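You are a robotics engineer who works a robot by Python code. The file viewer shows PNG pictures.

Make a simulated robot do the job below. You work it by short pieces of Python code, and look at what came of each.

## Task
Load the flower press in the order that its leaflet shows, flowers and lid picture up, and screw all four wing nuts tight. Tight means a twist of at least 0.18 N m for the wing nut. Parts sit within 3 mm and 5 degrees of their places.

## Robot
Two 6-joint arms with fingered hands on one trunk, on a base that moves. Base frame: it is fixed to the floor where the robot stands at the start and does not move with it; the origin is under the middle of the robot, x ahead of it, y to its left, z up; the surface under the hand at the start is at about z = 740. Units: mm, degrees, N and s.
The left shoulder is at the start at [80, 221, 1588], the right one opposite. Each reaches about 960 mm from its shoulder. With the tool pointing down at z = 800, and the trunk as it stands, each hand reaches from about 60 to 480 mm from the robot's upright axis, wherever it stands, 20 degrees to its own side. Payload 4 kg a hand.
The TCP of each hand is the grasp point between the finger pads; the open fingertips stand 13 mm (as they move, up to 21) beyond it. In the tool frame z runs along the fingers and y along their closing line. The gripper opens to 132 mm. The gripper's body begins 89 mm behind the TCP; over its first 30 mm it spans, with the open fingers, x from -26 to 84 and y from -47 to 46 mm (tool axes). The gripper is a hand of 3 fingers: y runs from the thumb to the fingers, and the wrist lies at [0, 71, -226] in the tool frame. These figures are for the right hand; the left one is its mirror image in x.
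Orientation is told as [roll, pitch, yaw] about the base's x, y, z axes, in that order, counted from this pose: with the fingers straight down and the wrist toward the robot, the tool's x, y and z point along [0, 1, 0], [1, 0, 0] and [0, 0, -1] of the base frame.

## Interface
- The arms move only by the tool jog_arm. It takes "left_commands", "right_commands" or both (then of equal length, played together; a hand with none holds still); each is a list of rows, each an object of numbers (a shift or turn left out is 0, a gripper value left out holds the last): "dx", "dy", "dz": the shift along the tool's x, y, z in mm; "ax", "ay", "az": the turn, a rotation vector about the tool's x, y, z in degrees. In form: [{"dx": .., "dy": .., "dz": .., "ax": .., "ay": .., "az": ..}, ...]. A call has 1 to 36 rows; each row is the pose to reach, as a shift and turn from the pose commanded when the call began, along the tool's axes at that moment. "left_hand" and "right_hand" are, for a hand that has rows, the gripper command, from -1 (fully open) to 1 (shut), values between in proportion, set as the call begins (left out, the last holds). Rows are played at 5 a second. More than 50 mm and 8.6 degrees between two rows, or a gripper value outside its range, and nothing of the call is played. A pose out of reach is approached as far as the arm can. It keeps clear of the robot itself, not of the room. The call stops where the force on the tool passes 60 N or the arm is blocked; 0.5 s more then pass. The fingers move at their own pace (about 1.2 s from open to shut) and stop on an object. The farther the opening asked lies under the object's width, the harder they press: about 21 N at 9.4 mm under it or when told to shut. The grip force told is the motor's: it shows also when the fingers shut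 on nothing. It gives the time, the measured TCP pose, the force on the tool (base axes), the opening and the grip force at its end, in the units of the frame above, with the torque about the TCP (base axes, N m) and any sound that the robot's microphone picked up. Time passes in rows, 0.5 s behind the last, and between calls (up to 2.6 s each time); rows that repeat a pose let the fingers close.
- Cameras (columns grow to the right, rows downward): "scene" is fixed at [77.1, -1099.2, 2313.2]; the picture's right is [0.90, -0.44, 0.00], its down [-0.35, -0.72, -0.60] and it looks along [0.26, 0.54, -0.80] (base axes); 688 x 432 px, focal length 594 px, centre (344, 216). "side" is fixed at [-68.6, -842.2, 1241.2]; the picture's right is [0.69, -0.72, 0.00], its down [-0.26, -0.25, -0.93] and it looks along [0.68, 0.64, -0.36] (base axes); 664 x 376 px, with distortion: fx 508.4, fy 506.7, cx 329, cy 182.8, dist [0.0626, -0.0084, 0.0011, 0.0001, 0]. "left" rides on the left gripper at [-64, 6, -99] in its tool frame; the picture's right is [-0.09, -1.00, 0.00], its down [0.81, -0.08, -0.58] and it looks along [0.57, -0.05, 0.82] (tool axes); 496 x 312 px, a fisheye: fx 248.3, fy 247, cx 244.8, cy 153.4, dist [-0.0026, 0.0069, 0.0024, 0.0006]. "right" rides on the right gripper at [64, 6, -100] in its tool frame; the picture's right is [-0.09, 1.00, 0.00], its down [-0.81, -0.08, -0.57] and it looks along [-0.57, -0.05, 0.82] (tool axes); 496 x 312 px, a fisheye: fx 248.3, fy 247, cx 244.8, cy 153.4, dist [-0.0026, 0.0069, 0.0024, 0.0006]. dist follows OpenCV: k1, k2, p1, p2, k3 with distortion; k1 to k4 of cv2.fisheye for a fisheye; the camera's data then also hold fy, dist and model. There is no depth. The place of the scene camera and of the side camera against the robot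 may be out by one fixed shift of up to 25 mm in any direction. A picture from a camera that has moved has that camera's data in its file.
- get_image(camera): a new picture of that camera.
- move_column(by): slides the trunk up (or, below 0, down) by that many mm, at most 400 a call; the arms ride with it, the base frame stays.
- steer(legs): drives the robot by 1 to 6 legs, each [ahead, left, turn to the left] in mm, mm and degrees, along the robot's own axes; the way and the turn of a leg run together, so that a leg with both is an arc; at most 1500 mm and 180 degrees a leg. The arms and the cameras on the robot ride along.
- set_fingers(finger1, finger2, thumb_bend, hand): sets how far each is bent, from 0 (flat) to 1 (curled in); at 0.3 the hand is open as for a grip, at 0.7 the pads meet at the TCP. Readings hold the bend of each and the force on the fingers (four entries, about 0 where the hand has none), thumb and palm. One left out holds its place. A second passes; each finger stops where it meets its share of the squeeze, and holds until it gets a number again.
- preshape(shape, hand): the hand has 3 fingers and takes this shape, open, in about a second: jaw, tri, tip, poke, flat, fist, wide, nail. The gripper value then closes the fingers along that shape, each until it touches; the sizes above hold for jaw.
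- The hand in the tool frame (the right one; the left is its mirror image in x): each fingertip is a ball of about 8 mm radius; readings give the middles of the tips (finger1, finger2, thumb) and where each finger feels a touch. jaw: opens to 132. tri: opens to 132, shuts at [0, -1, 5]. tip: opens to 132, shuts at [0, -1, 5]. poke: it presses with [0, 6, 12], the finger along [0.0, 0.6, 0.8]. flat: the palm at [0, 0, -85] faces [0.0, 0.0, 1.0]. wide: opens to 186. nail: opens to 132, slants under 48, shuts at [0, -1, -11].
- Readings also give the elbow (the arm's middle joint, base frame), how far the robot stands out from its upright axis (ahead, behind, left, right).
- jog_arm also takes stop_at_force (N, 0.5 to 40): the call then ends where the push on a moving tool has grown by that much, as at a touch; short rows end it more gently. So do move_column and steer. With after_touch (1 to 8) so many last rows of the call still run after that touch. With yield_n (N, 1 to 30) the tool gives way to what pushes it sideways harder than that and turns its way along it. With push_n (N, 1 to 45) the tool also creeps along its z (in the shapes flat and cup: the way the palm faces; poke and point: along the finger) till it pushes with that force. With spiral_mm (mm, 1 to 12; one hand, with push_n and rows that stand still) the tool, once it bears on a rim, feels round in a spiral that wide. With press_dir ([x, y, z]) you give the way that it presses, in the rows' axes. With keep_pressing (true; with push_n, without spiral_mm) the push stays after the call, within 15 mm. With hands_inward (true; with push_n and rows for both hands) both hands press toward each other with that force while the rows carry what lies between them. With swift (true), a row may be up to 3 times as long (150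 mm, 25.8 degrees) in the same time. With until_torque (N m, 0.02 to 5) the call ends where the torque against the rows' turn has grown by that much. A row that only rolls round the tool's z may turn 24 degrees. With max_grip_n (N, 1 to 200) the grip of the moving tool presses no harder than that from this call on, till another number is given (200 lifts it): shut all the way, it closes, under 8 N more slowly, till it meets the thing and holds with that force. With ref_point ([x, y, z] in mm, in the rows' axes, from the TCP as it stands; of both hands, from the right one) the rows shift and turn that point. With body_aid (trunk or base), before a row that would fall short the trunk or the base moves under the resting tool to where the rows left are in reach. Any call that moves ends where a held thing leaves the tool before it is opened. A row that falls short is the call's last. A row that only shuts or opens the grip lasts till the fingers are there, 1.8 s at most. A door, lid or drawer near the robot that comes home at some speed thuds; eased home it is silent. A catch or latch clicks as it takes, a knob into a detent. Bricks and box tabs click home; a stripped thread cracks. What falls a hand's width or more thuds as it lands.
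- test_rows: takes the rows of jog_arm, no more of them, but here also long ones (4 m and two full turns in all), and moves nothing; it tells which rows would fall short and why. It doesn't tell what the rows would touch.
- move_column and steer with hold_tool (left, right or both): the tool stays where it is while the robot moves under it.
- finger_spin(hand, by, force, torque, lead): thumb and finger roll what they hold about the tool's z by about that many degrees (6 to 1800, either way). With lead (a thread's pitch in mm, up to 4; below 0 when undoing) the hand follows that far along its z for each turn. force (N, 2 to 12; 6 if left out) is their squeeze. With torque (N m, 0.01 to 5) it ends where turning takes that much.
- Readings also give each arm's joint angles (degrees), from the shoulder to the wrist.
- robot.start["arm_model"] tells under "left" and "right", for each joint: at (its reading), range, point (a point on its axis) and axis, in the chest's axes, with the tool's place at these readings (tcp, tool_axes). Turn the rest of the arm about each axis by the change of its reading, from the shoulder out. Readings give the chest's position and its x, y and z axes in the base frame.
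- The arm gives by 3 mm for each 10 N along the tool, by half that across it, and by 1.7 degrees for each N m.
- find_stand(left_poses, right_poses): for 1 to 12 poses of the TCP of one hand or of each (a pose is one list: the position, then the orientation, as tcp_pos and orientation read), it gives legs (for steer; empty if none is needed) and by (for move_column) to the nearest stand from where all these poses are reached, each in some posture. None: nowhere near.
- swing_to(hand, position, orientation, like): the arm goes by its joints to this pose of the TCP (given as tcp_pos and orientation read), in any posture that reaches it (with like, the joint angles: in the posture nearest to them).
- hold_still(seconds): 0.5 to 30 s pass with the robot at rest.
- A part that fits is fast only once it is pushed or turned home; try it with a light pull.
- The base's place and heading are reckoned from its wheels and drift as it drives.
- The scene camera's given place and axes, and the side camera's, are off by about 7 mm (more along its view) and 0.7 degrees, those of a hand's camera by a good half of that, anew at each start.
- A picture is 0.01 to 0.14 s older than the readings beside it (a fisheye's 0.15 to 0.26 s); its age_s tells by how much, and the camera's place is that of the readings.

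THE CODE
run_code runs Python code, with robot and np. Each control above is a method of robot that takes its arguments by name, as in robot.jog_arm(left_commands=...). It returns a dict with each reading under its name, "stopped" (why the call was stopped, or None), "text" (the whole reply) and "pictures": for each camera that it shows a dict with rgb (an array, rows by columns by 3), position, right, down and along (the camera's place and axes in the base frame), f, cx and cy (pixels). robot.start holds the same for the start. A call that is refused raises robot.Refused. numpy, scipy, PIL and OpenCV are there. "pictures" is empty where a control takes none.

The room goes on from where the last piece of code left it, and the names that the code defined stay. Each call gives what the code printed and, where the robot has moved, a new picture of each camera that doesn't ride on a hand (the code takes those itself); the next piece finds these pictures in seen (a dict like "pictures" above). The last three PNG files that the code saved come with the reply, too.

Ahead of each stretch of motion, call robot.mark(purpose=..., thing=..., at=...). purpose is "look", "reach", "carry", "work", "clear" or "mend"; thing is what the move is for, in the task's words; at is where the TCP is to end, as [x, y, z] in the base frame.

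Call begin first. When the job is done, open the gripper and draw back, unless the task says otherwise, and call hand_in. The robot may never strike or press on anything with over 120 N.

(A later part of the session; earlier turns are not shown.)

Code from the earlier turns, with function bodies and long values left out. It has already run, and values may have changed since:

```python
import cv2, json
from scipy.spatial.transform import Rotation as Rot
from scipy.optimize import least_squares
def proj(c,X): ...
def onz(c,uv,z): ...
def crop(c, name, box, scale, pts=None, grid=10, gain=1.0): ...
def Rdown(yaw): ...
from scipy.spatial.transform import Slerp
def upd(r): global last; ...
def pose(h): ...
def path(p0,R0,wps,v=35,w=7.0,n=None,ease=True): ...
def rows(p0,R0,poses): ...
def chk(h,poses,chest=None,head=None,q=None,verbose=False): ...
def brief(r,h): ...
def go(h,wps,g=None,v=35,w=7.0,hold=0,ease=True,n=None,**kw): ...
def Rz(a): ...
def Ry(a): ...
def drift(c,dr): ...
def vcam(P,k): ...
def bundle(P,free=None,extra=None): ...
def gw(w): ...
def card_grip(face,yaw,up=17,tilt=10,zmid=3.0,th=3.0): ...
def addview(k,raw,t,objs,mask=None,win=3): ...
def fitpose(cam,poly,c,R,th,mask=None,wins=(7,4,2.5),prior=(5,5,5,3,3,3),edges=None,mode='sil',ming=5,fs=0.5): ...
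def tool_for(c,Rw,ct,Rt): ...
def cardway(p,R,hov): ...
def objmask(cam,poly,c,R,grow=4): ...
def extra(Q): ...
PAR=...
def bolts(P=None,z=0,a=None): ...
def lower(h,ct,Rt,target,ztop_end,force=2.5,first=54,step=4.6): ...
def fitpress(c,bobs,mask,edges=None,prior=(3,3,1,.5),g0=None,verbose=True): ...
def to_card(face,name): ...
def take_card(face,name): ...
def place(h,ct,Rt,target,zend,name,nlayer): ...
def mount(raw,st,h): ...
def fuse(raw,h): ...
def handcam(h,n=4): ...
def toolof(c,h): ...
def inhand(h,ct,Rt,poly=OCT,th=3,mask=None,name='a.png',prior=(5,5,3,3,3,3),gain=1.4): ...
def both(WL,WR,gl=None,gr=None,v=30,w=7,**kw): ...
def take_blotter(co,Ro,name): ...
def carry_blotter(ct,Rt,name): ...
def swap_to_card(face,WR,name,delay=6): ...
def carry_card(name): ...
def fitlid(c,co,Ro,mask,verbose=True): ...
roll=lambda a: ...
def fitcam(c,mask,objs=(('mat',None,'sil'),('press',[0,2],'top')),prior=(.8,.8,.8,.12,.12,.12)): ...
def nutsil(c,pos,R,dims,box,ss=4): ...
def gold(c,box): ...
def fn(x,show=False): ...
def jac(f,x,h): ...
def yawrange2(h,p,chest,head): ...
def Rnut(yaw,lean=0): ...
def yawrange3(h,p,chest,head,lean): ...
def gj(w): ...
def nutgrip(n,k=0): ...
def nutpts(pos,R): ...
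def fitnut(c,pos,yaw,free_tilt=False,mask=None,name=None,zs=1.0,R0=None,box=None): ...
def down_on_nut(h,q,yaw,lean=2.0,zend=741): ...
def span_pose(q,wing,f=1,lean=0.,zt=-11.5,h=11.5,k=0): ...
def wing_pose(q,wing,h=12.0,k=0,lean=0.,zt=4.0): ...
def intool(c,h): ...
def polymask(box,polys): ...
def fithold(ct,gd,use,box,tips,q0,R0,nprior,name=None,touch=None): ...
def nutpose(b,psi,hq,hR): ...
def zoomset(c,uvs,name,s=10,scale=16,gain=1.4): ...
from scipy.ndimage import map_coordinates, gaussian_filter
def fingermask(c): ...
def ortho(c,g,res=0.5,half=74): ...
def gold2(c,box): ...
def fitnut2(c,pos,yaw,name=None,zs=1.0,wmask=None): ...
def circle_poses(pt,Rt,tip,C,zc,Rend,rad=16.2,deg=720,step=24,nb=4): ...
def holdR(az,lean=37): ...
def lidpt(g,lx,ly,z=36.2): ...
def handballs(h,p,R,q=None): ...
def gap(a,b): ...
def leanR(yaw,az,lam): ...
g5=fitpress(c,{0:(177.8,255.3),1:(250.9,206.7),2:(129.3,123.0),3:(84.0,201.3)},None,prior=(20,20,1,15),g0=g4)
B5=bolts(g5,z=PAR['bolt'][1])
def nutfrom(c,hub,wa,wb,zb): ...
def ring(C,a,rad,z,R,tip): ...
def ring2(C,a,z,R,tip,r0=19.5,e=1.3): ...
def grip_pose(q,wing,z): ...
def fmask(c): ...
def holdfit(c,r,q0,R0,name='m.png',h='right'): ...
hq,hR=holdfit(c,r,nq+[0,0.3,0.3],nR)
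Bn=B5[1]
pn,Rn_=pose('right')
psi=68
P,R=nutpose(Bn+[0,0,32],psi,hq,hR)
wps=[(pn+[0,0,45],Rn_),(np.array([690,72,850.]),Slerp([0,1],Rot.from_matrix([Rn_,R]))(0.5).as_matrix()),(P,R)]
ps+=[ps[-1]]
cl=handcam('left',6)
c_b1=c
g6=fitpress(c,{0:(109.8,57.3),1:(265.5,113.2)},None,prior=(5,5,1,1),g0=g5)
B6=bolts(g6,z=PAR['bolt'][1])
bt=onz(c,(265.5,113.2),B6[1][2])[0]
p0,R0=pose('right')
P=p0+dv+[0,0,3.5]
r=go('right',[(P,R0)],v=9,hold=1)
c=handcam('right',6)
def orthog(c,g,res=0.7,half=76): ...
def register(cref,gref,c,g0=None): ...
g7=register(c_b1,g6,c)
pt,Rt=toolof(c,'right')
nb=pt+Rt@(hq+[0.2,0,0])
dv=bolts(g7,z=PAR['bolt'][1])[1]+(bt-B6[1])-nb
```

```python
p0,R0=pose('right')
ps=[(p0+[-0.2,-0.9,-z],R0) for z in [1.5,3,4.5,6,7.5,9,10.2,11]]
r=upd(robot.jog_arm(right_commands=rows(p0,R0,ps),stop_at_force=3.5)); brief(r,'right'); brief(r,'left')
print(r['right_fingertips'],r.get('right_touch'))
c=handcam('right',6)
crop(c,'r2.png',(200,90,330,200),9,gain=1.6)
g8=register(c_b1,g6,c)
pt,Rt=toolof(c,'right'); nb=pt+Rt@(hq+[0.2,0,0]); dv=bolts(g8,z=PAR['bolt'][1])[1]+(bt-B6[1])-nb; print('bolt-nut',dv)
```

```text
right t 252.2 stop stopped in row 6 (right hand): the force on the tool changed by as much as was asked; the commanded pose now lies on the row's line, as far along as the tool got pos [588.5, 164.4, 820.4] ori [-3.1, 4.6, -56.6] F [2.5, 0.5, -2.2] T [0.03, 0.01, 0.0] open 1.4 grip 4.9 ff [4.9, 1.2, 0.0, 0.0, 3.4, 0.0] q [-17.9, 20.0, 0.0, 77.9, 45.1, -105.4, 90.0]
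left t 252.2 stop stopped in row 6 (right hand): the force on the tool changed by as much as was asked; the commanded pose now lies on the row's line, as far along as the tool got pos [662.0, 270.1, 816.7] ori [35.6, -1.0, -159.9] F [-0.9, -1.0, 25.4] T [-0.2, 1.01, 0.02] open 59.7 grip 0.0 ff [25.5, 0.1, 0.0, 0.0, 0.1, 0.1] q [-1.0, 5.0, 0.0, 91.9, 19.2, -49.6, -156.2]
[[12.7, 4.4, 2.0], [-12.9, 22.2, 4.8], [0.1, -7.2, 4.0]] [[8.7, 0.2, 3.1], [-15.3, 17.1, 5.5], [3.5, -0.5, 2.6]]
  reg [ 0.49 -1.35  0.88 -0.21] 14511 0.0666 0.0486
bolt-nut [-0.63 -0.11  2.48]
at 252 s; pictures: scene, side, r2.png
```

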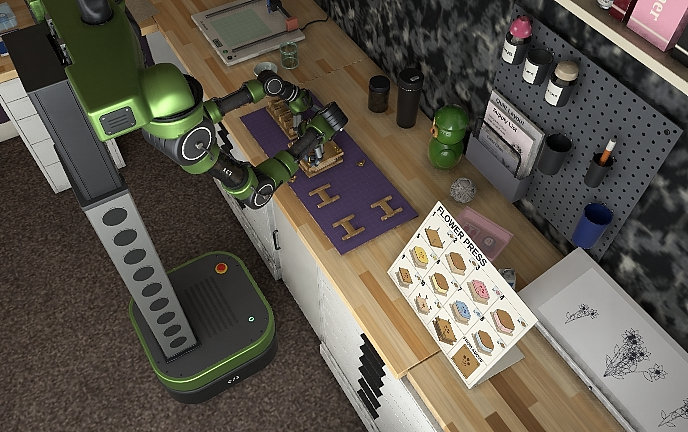

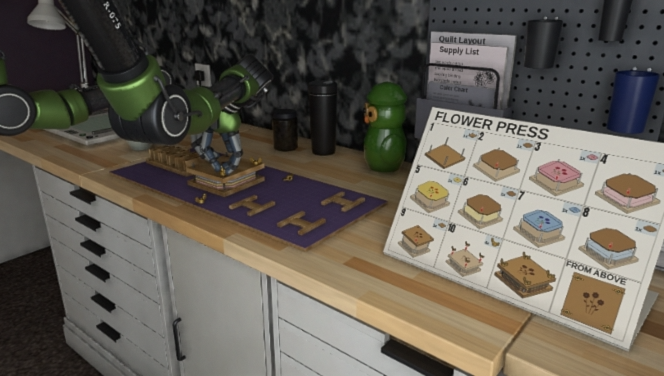

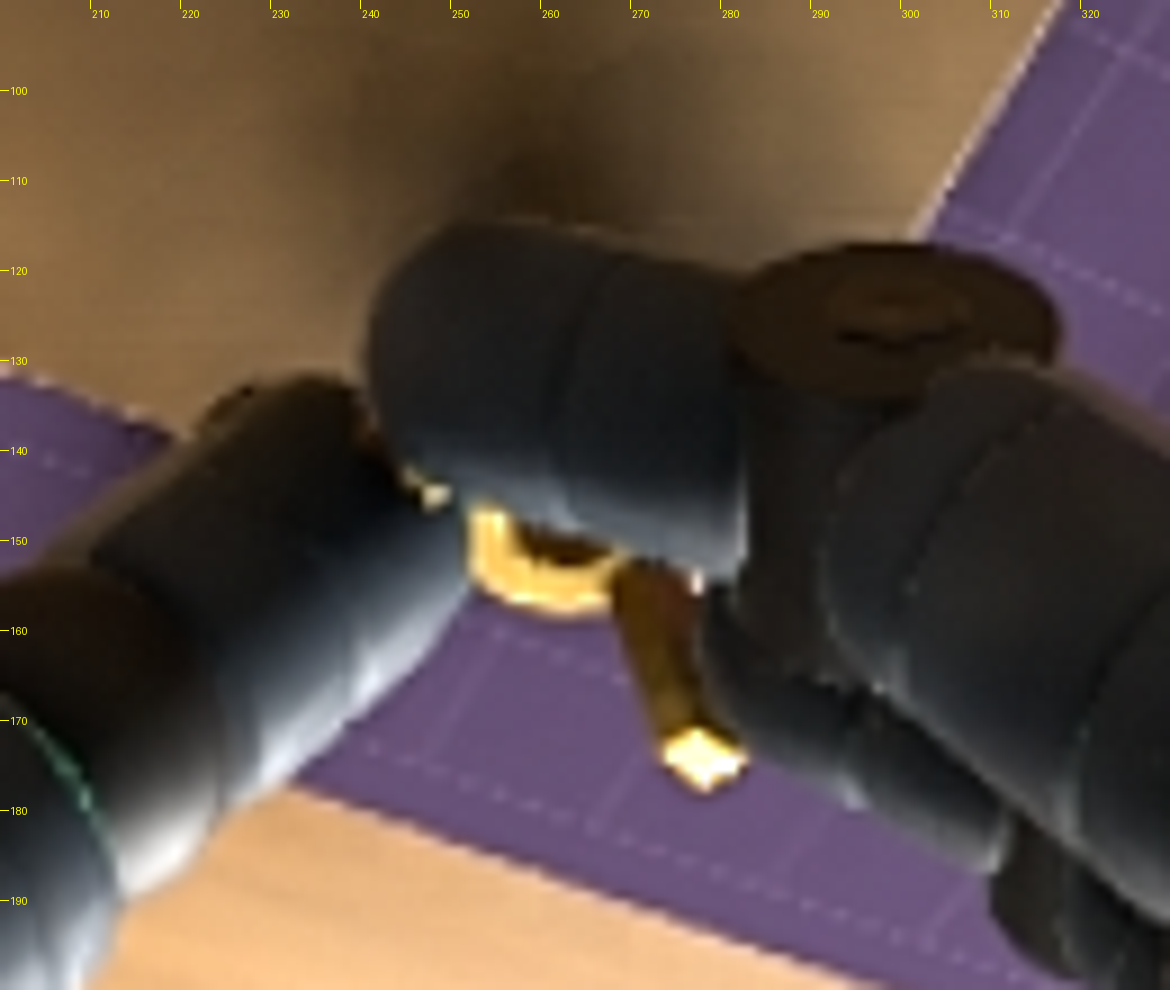

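```python
p0,R0=pose('right'); axv=R0.T@np.array([0,0,1.0]); s=R0.T@np.array([0.6,0.1,0])
hq3=hq+[0.2,0.2,-0.3]
angs=[0,0,0,0,0,3,10,18,26,34,42,50,57,63,66,66]
cmds=[dict(dx=float(s[0]),dy=float(s[1]),dz=float(s[2]),ax=float(-a*axv[0]),ay=float(-a*axv[1]),az=float(-a*axv[2])) for a in angs]
robot.mark(purpose='work', thing='wing nut', at=list(map(float,p0-[0,0,4])))
r=upd(robot.jog_arm(right_commands=cmds,ref_point=list(map(float,hq3)),push_n=2.0,press_dir=[float(v) for v in -axv],until_torque=0.15)); brief(r,'right'); brief(r,'left')
print(r['right_fingertips'],r.get('right_touch'))
c=handcam('right',6)
crop(c,'r.png',(0,0,496,312),3,pts=proj(c,B6),gain=1.3)
crop(c,'r2.png',(200,90,330,200),9,gain=1.6)
g8=register(c_b1,g6,c)
pt,Rt=toolof(c,'right'); nb=pt+Rt@hq3; dv=bolts(g8,z=PAR['bolt'][1])[1]+(bt-B6[1])-nb; print('bolt-nut',dv)
```

```text
right t 255.8 stop None pos [595.4, 159.4, 816.5] ori [-3.1, 4.7, -122.5] F [-0.5, 3.0, 1.9] T [0.01, -0.03, 0.0] open 1.8 grip 3.9 ff [2.3, 0.1, 0.1, 0.0, 4.9, 0.0] q [-20.1, 6.1, 0.0, 96.2, 26.9, -66.1, 145.5]
left t 255.8 stop None pos [661.9, 270.2, 816.7] ori [35.5, -0.9, -159.9] F [1.1, -0.6, 24.9] T [-0.24, 0.96, -0.01] open 59.4 grip 0.1 ff [24.6, 0.0, 0.0, 0.1, 0.0, 0.0] q [-1.0, 5.0, 0.0, 91.8, 19.2, -49.4, -156.3]
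[[12.7, 4.4, 2.0], [-12.4, 23.8, 4.8], [0.7, -7.0, 4.5]] [[8.2, -0.4, 2.7], None, [4.0, -1.3, 3.7]]
  reg [ 1.66 -2.13  3.09 -0.57] 8338 0.0968 0.073
bolt-nut [ 0.11 -1.9   7.14]
at 256 s; pictures: scene, side, r.png, r2.png
```

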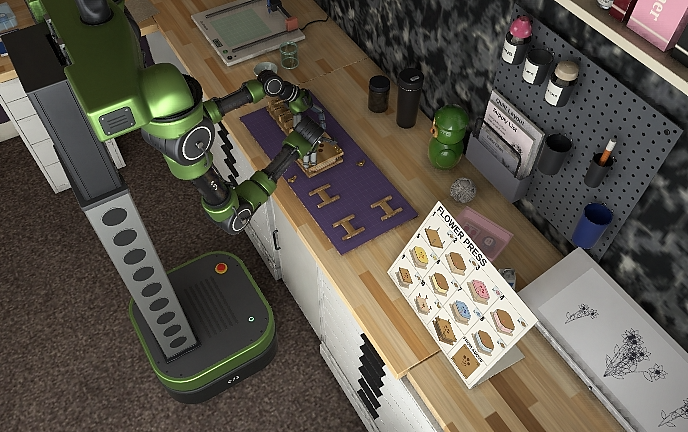

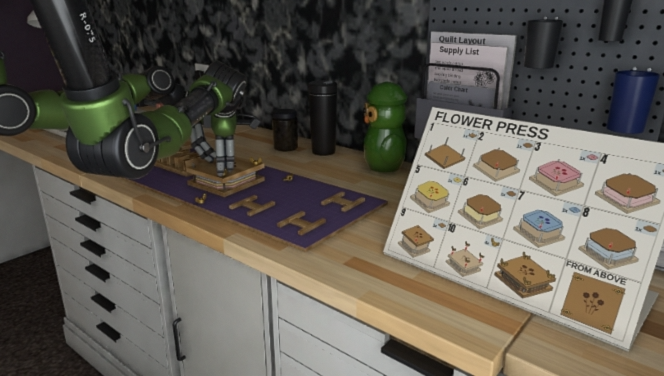

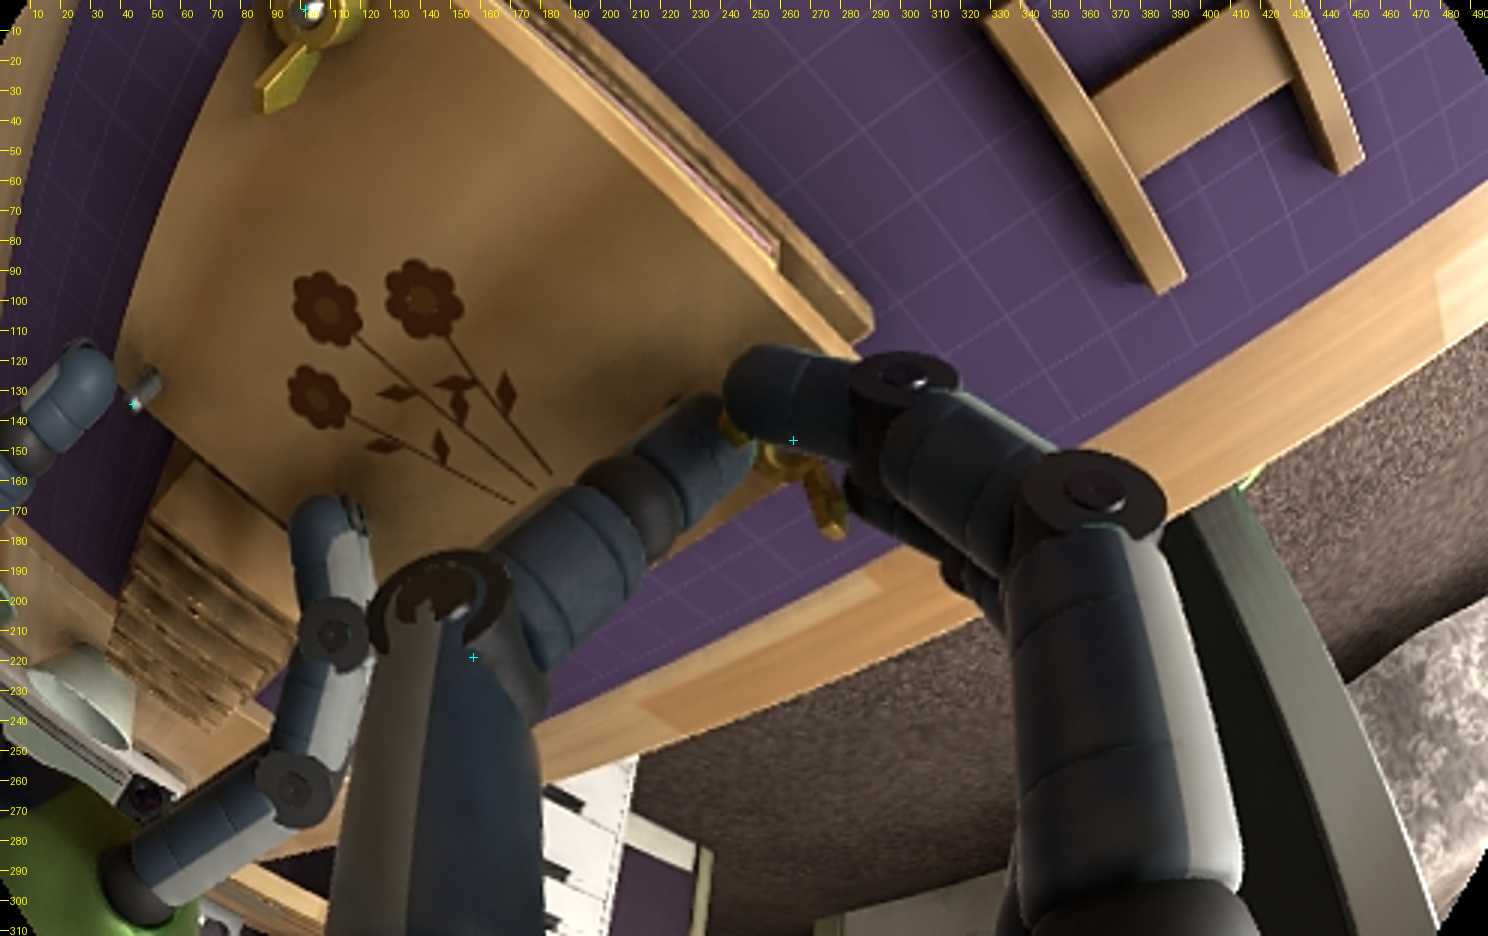

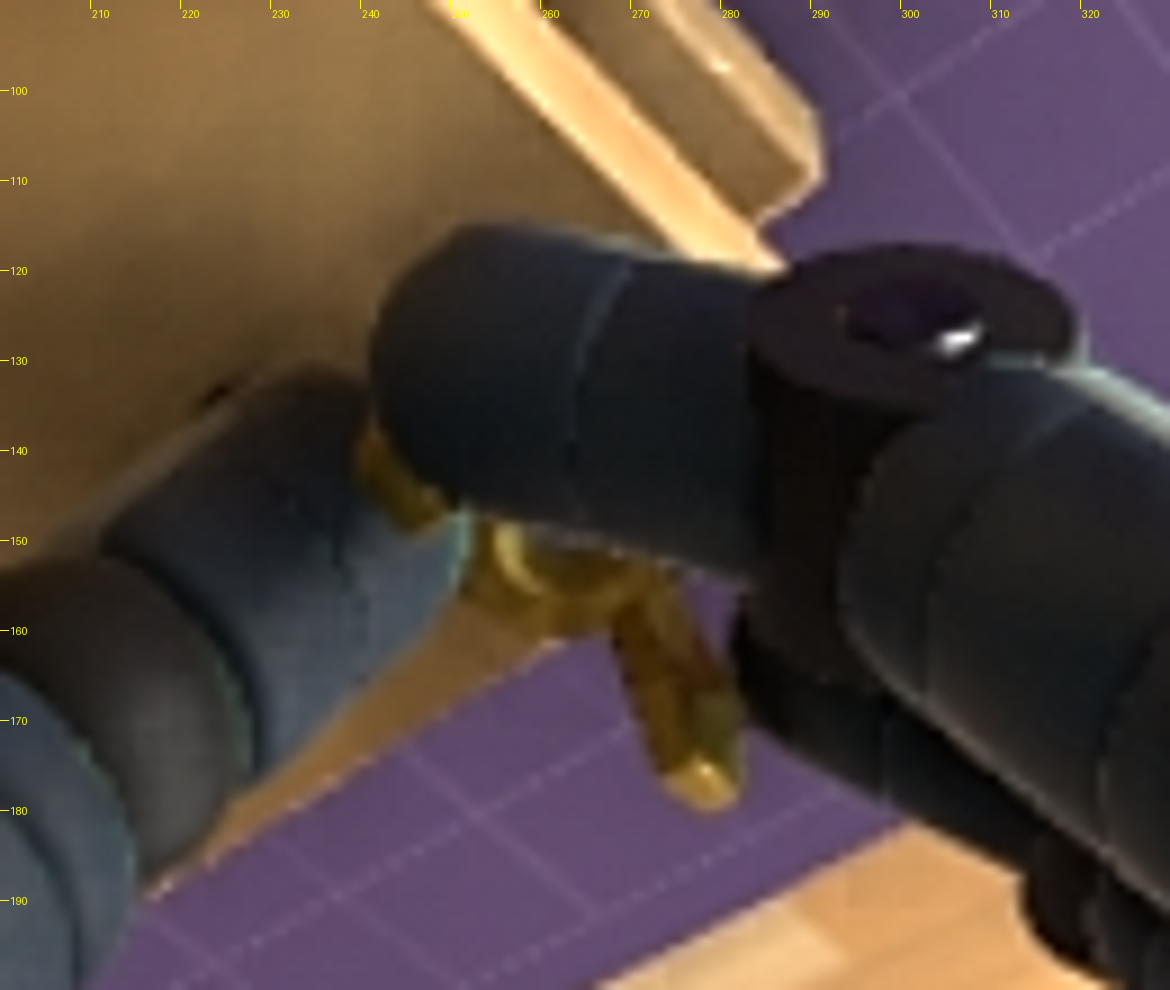

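```python
p0,R0=pose('right'); Rc=Rdown(-122.5); yv=Rc@np.array([0,1,0.]); sl=Slerp([0,1],Rot.from_matrix([R0,Rc]))
ps=[(p0+yv*d+[0,0,z],sl(u).as_matrix()) for d,z,u in [(0,2,.4),(3,5,.8),(10,6,1),(20,6,1),(30,6,1),(39,5,1),(44,4,1)]]
chk('right',ps)
r=upd(robot.jog_arm(right_commands=rows(p0,R0,ps),right_hand=float(gj(108)))); brief(r,'right'); brief(r,'left'); print(r['right_fingertips'],r['right_bend'],r['right_shape'])
c=handcam('right',6)
crop(c,'r2.png',(100,90,260,220),8,gain=1.6,pts=proj(c,[B6[1]+[0,0,2]]))
```

```text
right 7 rows; margin 23.9 err 0.0 max step 2.7 end [-20.   3. 102.  22. -71. 146.]
right t 257.8 stop None pos [571.7, 122.3, 820.3] ori [0.1, 0.1, -122.5] F [0.1, -0.3, -0.3] T [0.04, 0.06, 0.0] open 109.6 grip 0.0 ff [0.1, 0.1, 0.0, 0.0, 0.1, 0.0] q [-19.5, 1.9, 0.0, 102.9, 21.8, -71.0, 145.8]
left t 257.8 stop None pos [661.9, 270.0, 816.7] ori [35.4, -1.0, -159.9] F [0.7, 0.8, 24.8] T [-0.23, 0.92, 0.0] open 59.9 grip 0.1 ff [24.5, 0.0, 0.0, 0.1, 0.1, 0.1] q [-1.0, 5.1, 0.0, 91.8, 19.2, -49.4, -156.3]
[[11.7, 61.8, 4.9], [-12.3, 62.7, 4.8], [0.2, -62.9, 4.0]] [0.37, 0.37, 0.37] jaw
at 258 s; pictures: scene, side, r2.png
```

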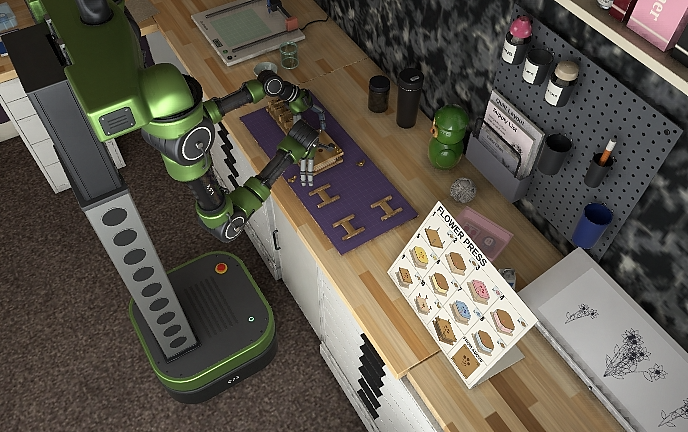

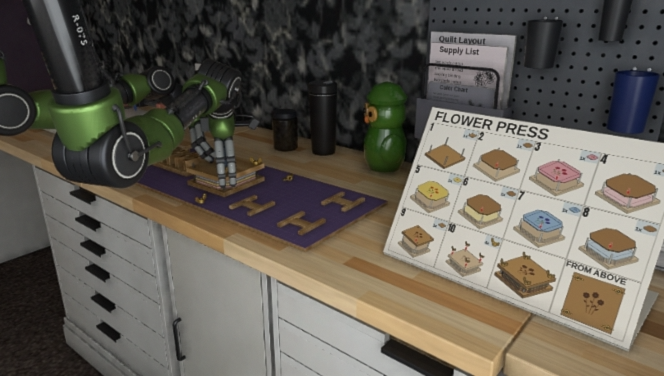

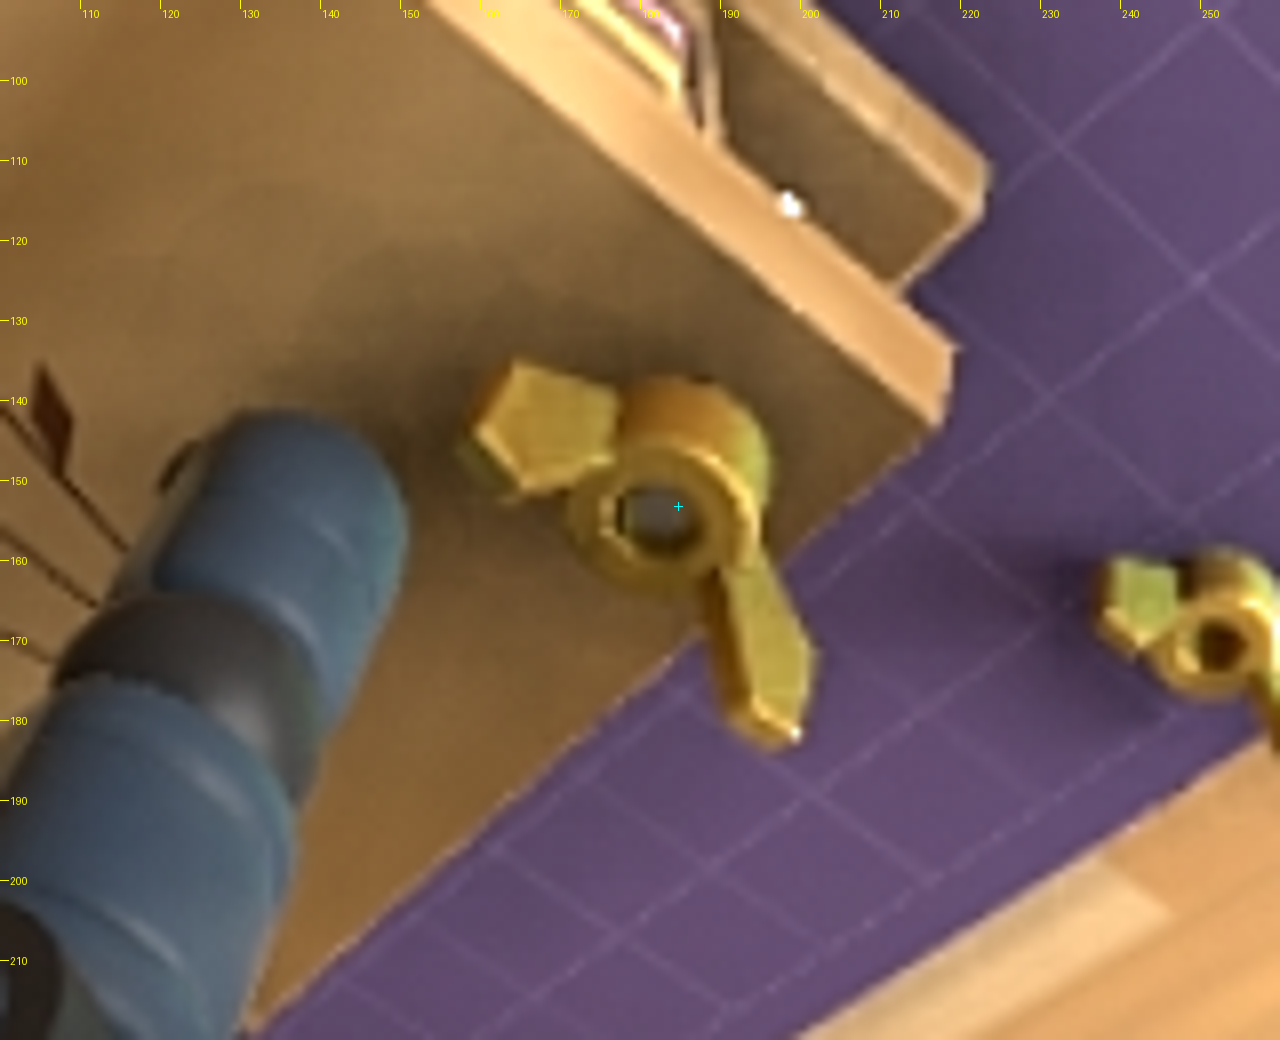

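```python
h_,az=nutfrom(c,(182.6,154.9),(158.5,145.5),(197.8,182.3),801.6)
pt,Rt=toolof(c,'right'); tipT=np.array([0,-62.9,4.0]); th=pt+Rt@tipT; print('thumb',th-h_,np.degrees(np.arctan2(*(th-h_)[1::-1])))
C1=np.array([h_[0],h_[1],800.3])
a0=az+42
ps=[ring(C1,a0+2,22,814,Rc,tipT)]+[ring2(C1,a0-24*i,max(812.6-1.15*24*i/360,809.3),Rc,tipT,r0=18.7,e=1.6) for i in range(0,35)]
chk('right',ps)
robot.mark(purpose='work', thing='wing nut', at=list(map(float,ps[-1][0])))
r=upd(robot.jog_arm(right_commands=rows(pt,Rt,ps),stop_at_force=7)); brief(r,'right'); brief(r,'left'); print(r['right_bend'],r['right_fingertips'],r.get('right_touch'))
c=handcam('right',6); cl=handcam('left',6)
crop(c,'r2.png',(70,90,230,220),8,gain=1.6,pts=proj(c,[C1+[0,0,6]]))
pt,Rt=toolof(c,'right'); th=pt+Rt@tipT; print('thumb',th-C1,np.degrees(np.arctan2(*(th-C1)[1::-1])))
```

```text
hub [586.41 157.96 808.2 ] wings mid [586.27 158.72 816.8 ] span 31.6 az -1.6
thumb [19.44 16.43  8.45] 40.19836455314732
right 36 rows; margin 24.6 err 0.0 max step 1.4 end [-16.  -0. 104.  24. -72. 142.]
right t 269.3 stop None pos [563.1, 89.4, 815.1] ori [0.1, 0.1, -122.6] F [1.9, 1.0, 0.6] T [0.0, 0.0, -0.06] open 107.3 grip 0.2 ff [0.1, 0.0, 0.0, 0.1, 2.1, 0.0] q [-15.6, -1.2, 0.0, 105.5, 24.0, -71.8, 142.0]
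left t 269.3 stop None pos [661.8, 270.1, 816.9] ori [35.4, -1.0, -159.9] F [-0.3, 0.7, 25.3] T [-0.21, 1.01, -0.01] open 59.5 grip 0.0 ff [25.4, 0.0, 0.0, 0.0, 0.1, 0.0] q [-1.0, 5.1, 0.0, 91.8, 19.2, -49.5, -156.3]
[0.37, 0.37, 0.38] [[11.7, 61.8, 4.9], [-13.1, 61.9, 5.1], [0.2, -62.9, 4.0]] [None, None, [-6.2, -58.6, 1.0]]
thumb [ 10.21 -15.49  11.28] -56.61285748082854
at 270 s; pictures: scene, side, r2.png
```

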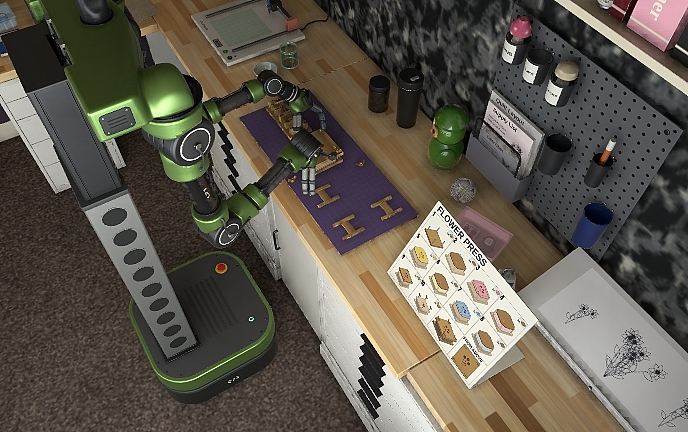

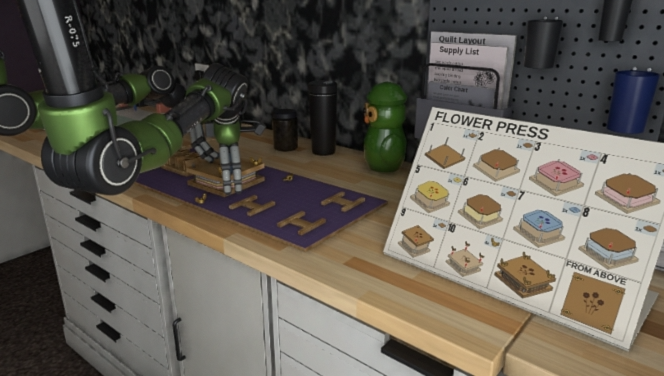

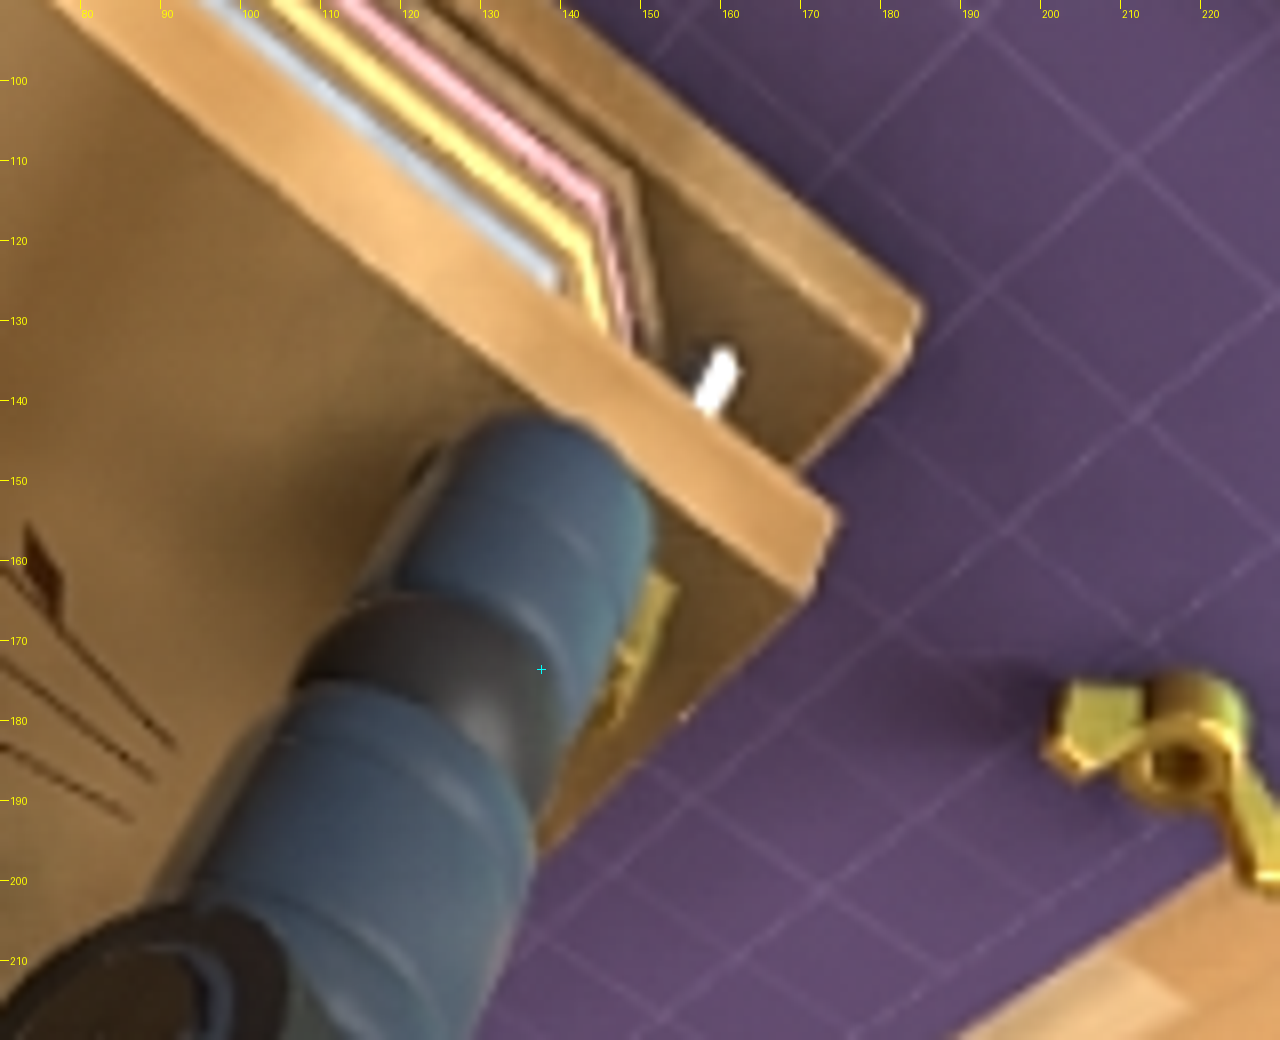

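```python
a0=np.degrees(np.arctan2(*(th-C1)[1::-1]))
ps=[ring2(C1,a0-24*i,max(810.6-1.15*24*i/360,809.5),Rc,tipT,r0=18.7,e=1.6) for i in range(1,31)]
r=upd(robot.jog_arm(right_commands=rows(pt,Rt,ps),stop_at_force=6)); brief(r,'right'); brief(r,'left'); print(r['right_bend'],r['right_fingertips'],r.get('right_touch'))
c=handcam('right',6); cl=handcam('left',6)
crop(c,'r2.png',(70,90,230,220),8,gain=1.6,pts=proj(c,[C1+[0,0,6]]))
pt,Rt=toolof(c,'right'); th=pt+Rt@tipT; print('thumb',th-C1,np.degrees(np.arctan2(*(th-C1)[1::-1])),'from',a0)
```

```text
right t 279.7 stop None pos [564.6, 89.6, 812.6] ori [-0.3, -0.2, -122.4] F [2.3, 1.4, 0.2] T [0.0, -0.02, -0.07] open 108.4 grip 0.1 ff [0.0, 0.1, 0.0, 0.1, 2.2, 0.0] q [-15.5, -1.0, 0.0, 104.8, 24.2, -71.8, 141.9]
left t 279.7 stop None pos [661.9, 269.8, 816.4] ori [35.5, -1.1, -159.9] F [-0.3, -0.4, 25.1] T [-0.25, 0.98, 0.01] open 59.9 grip 0.1 ff [24.9, 0.1, 0.1, 0.0, 0.0, 0.0] q [-1.0, 5.0, 0.0, 91.8, 19.2, -49.5, -156.2]
[0.37, 0.37, 0.37] [[11.7, 61.8, 4.9], [-13.1, 61.9, 5.1], [0.2, -62.9, 4.0]] [None, None, [-5.7, -58.2, 1.6]]
thumb [ 11.63 -15.77   8.16] -53.59429452595871 from -56.61285748082854
at 280 s; pictures: scene, side, r2.png
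```

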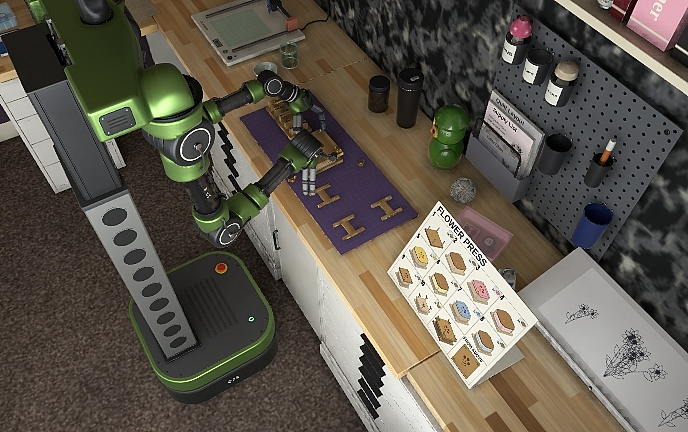

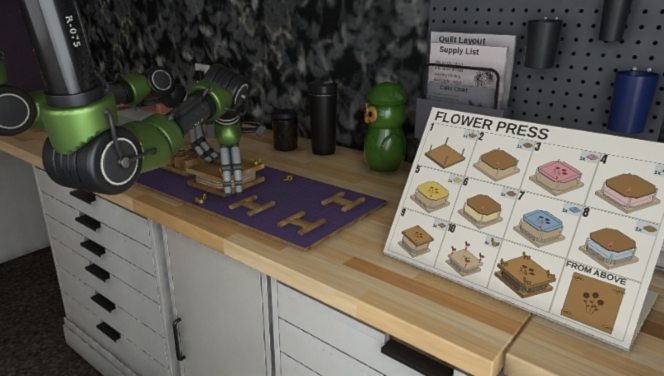

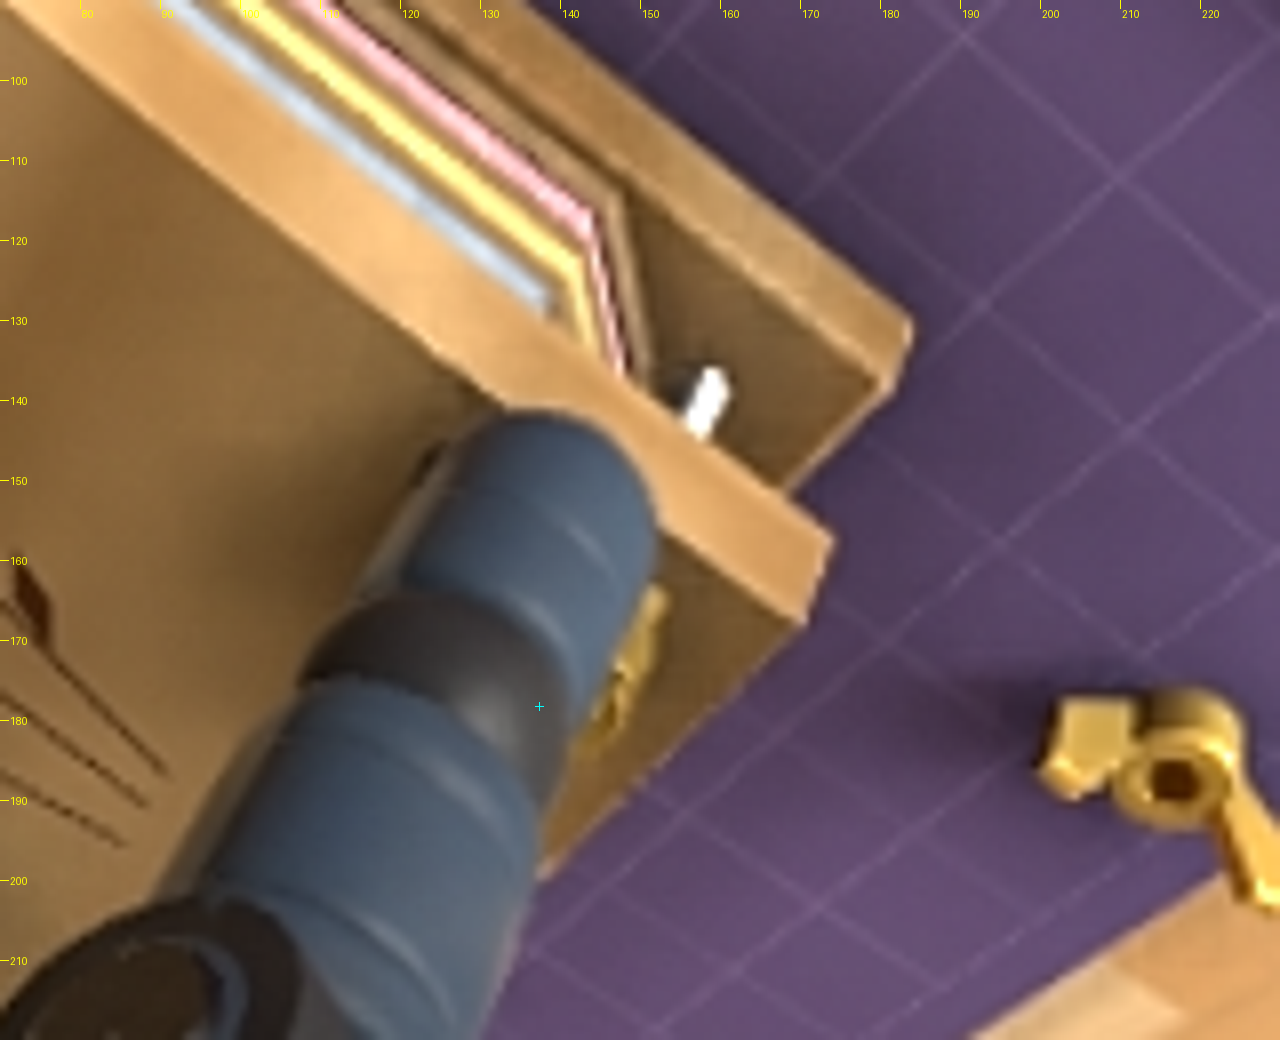

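```python
a0=np.degrees(np.arctan2(*(th-C1)[1::-1]))
ps=[ring2(C1,a0-21*i,809.3,Rc,tipT,r0=18.7,e=1.6) for i in range(1,7)]
r=upd(robot.jog_arm(right_commands=rows(pt,Rt,ps),stop_at_force=6)); brief(r,'right'); brief(r,'left'); print(r['right_bend'],r['right_fingertips'],r.get('right_touch'))
c=handcam('right',6); cl=handcam('left',6)
crop(c,'r2.png',(70,100,190,200),10,gain=1.6,pts=proj(c,[C1+[0,0,6]]))
pt,Rt=toolof(c,'right'); th=pt+Rt@tipT; print('thumb',th-C1,np.degrees(np.arctan2(*(th-C1)[1::-1])),'from',a0)
crop(cl,'l.png',(20,60,280,230),5,gain=1.6,pts=proj(cl,B6))
```

```text
right t 282.4 stop None pos [529.8, 105.4, 813.4] ori [0.0, -0.3, -122.7] F [-1.8, -2.9, -0.6] T [-0.08, 0.04, -0.04] open 107.0 grip 0.1 ff [0.0, 0.0, 0.0, 0.1, 2.5, 0.0] q [-19.9, -4.7, 0.0, 108.8, 21.5, -70.6, 146.4]
left t 282.4 stop None pos [661.3, 269.6, 816.8] ori [35.4, -1.0, -160.0] F [-0.5, -0.2, 26.0] T [-0.19, 1.0, 0.01] open 59.5 grip 0.1 ff [25.6, 0.0, 0.0, 0.1, 0.0, 0.0] q [-1.0, 5.1, 0.0, 91.8, 19.2, -49.5, -156.3]
[0.37, 0.37, 0.38] [[11.7, 61.8, 4.9], [-13.1, 61.9, 5.1], [0.2, -62.9, 4.0]] [None, None, [4.2, -71.7, 5.1]]
thumb [-22.5    0.21   8.14] 179.46597796478522 from -53.59429452595871
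at 283 s; pictures: scene, side, r2.png, l.png
```

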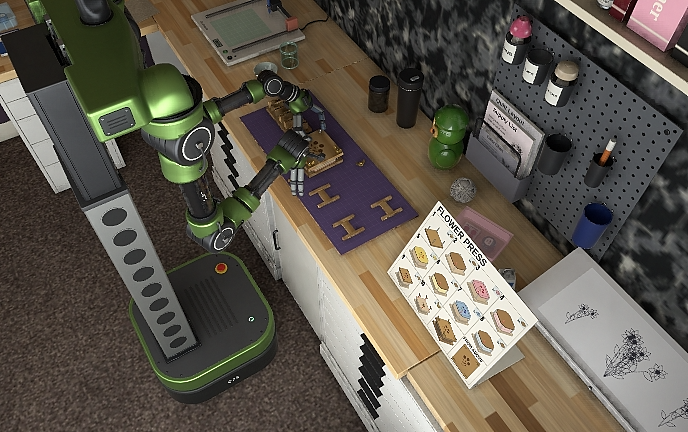

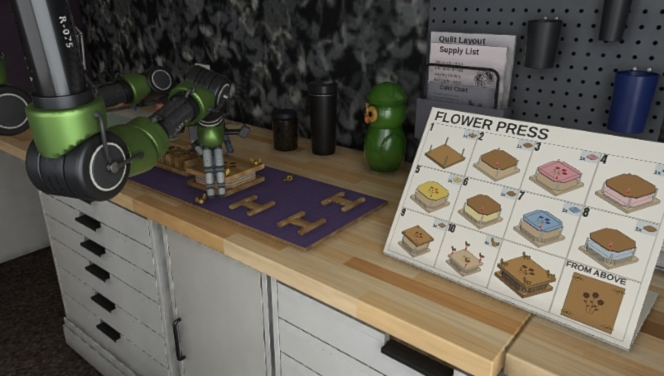

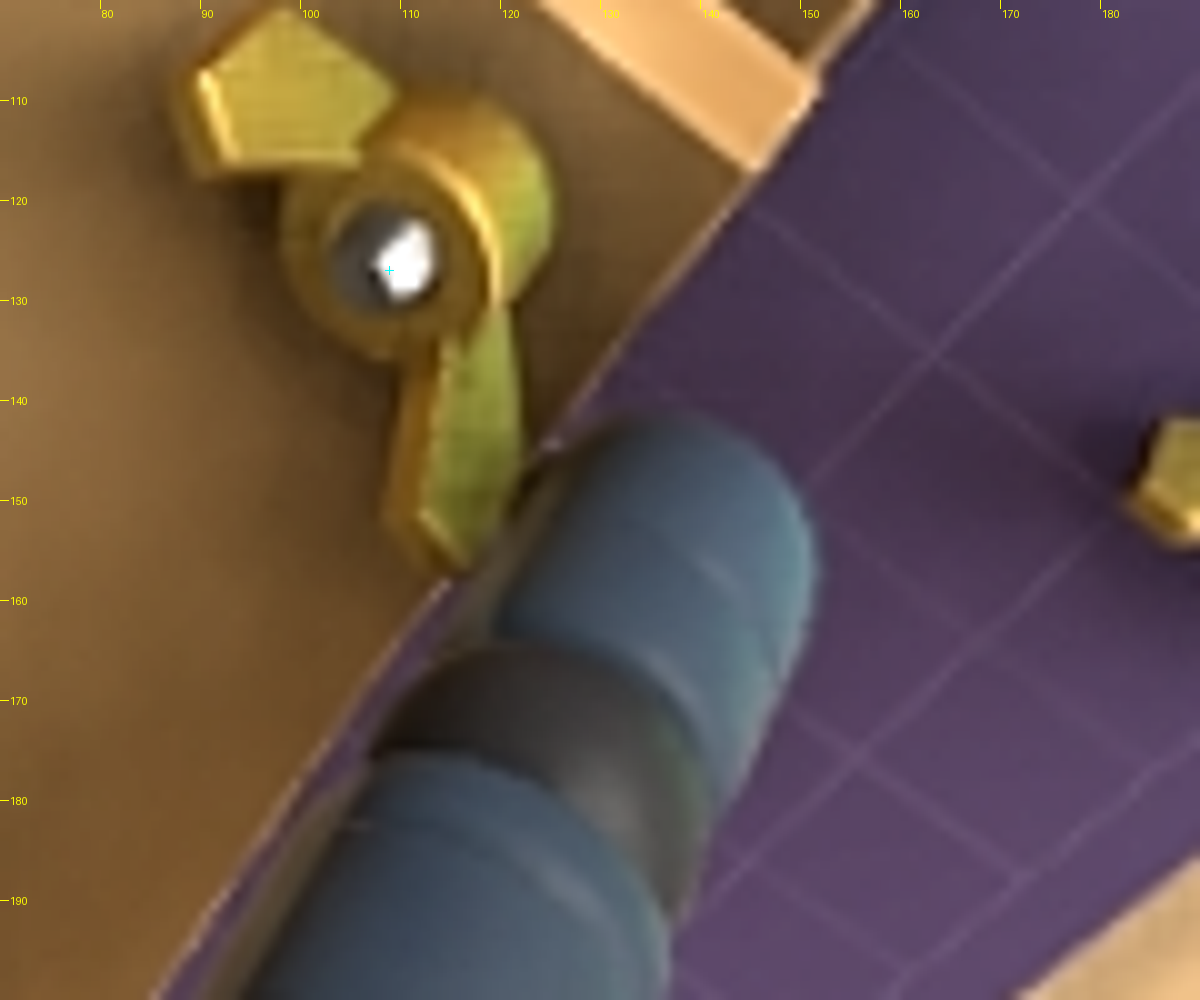

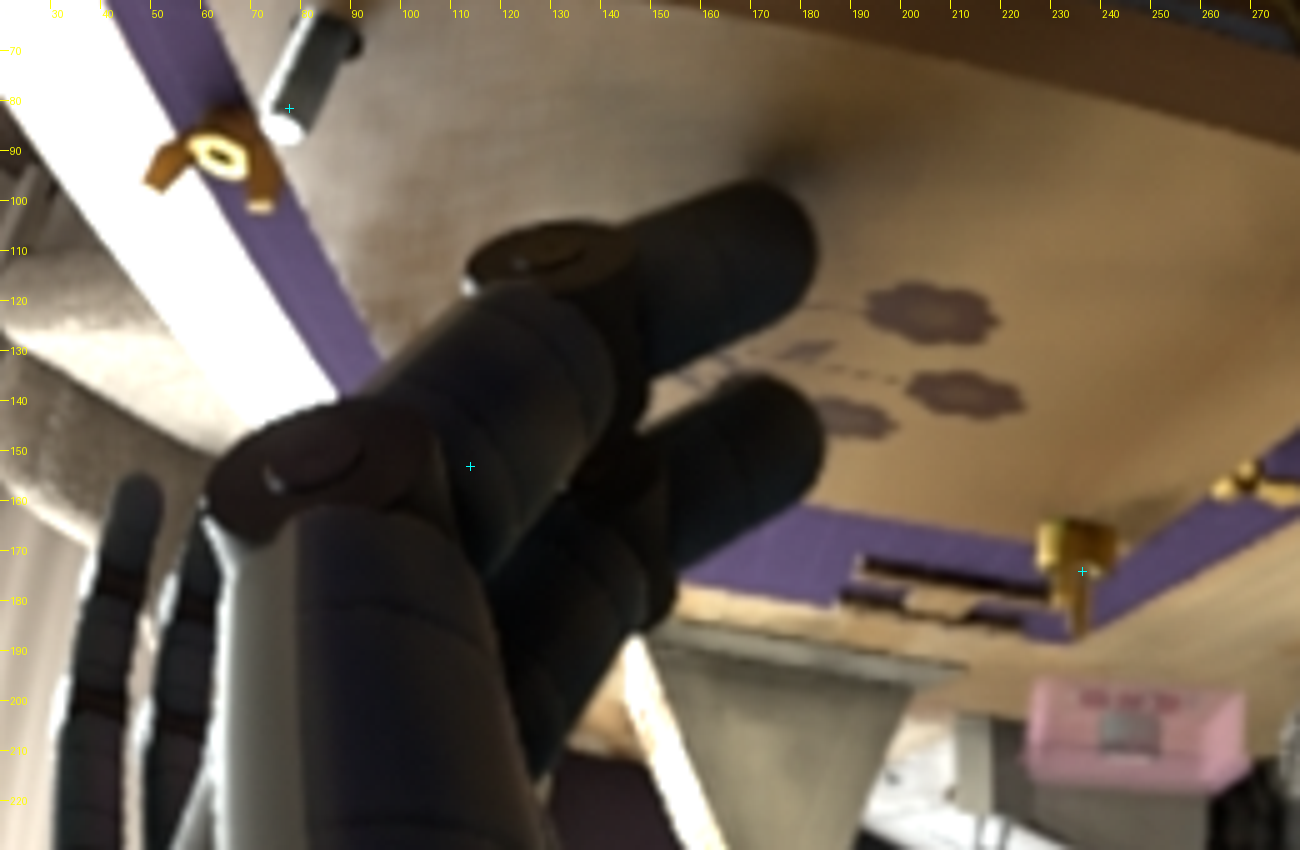

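```python
def ring3(C,a,z,R,tip,r0=17.3,e=1.1):
    n=R@np.array([0,-1.0,0]); an=np.degrees(np.arctan2(n[1],n[0]))+172
    return ring(C,a,r0+e*np.cos(np.radians(a-an)),z,R,tip)
a0=179.5
pc=pt+np.array([1.2,0,0.3])     # commanded pose, as reckoned from the last three calls
ps=[ring3(C1,a0-6,809.3,Rc,tipT)]+[ring3(C1,a0-6-24*i,809.3,Rc,tipT) for i in range(1,24)]
r=upd(robot.jog_arm(right_commands=rows(pc,Rc,ps),stop_at_force=6)); brief(r,'right'); brief(r,'left'); print(r['right_bend'],r['right_fingertips'],r.get('right_touch'))
c=handcam('right',6); cl=handcam('left',6)
crop(c,'r2.png',(70,90,230,220),8,gain=1.6,pts=proj(c,[C1+[0,0,6]]))
pt,Rt=toolof(c,'right'); th=pt+Rt@tipT; print('thumb',th-C1,np.degrees(np.arctan2(*(th-C1)[1::-1])),'plan',ps[-1][0]+Rc@tipT-C1)
```

```text
right t 285.8 stop stopped in row 10 (right hand): the force on the tool changed by as much as was asked; the commanded pose now lies on the row's line, as far along as the tool got pos [568.0, 109.1, 814.1] ori [-0.2, -0.1, -122.0] F [1.6, 0.6, 1.3] T [-0.01, 0.02, -0.02] open 109.2 grip 0.1 ff [0.0, 0.0, 0.0, 0.1, 1.6, 0.1] q [-17.9, 0.7, 0.0, 103.2, 23.3, -71.2, 143.6]
left t 285.8 stop stopped in row 10 (right hand): the force on the tool changed by as much as was asked; the commanded pose now lies on the row's line, as far along as the tool got pos [661.5, 269.9, 816.6] ori [35.5, -1.1, -159.9] F [-2.7, 1.2, 25.8] T [-0.22, 1.04, 0.01] open 59.5 grip 0.1 ff [26.0, 0.1, 0.0, 0.0, 0.1, 0.0] q [-1.0, 5.1, 0.0, 91.8, 19.2, -49.6, -156.3]
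[0.37, 0.37, 0.37] [[11.7, 61.8, 4.9], [-13.1, 61.9, 5.1], [0.2, -64.2, 3.9]] [None, None, [2.6, -58.0, 1.9]]
thumb [15.07  4.07 10.01] 15.1177710276798 plan [16.02 -5.36  9.  ]
at 286 s; pictures: scene, side, r2.png
```

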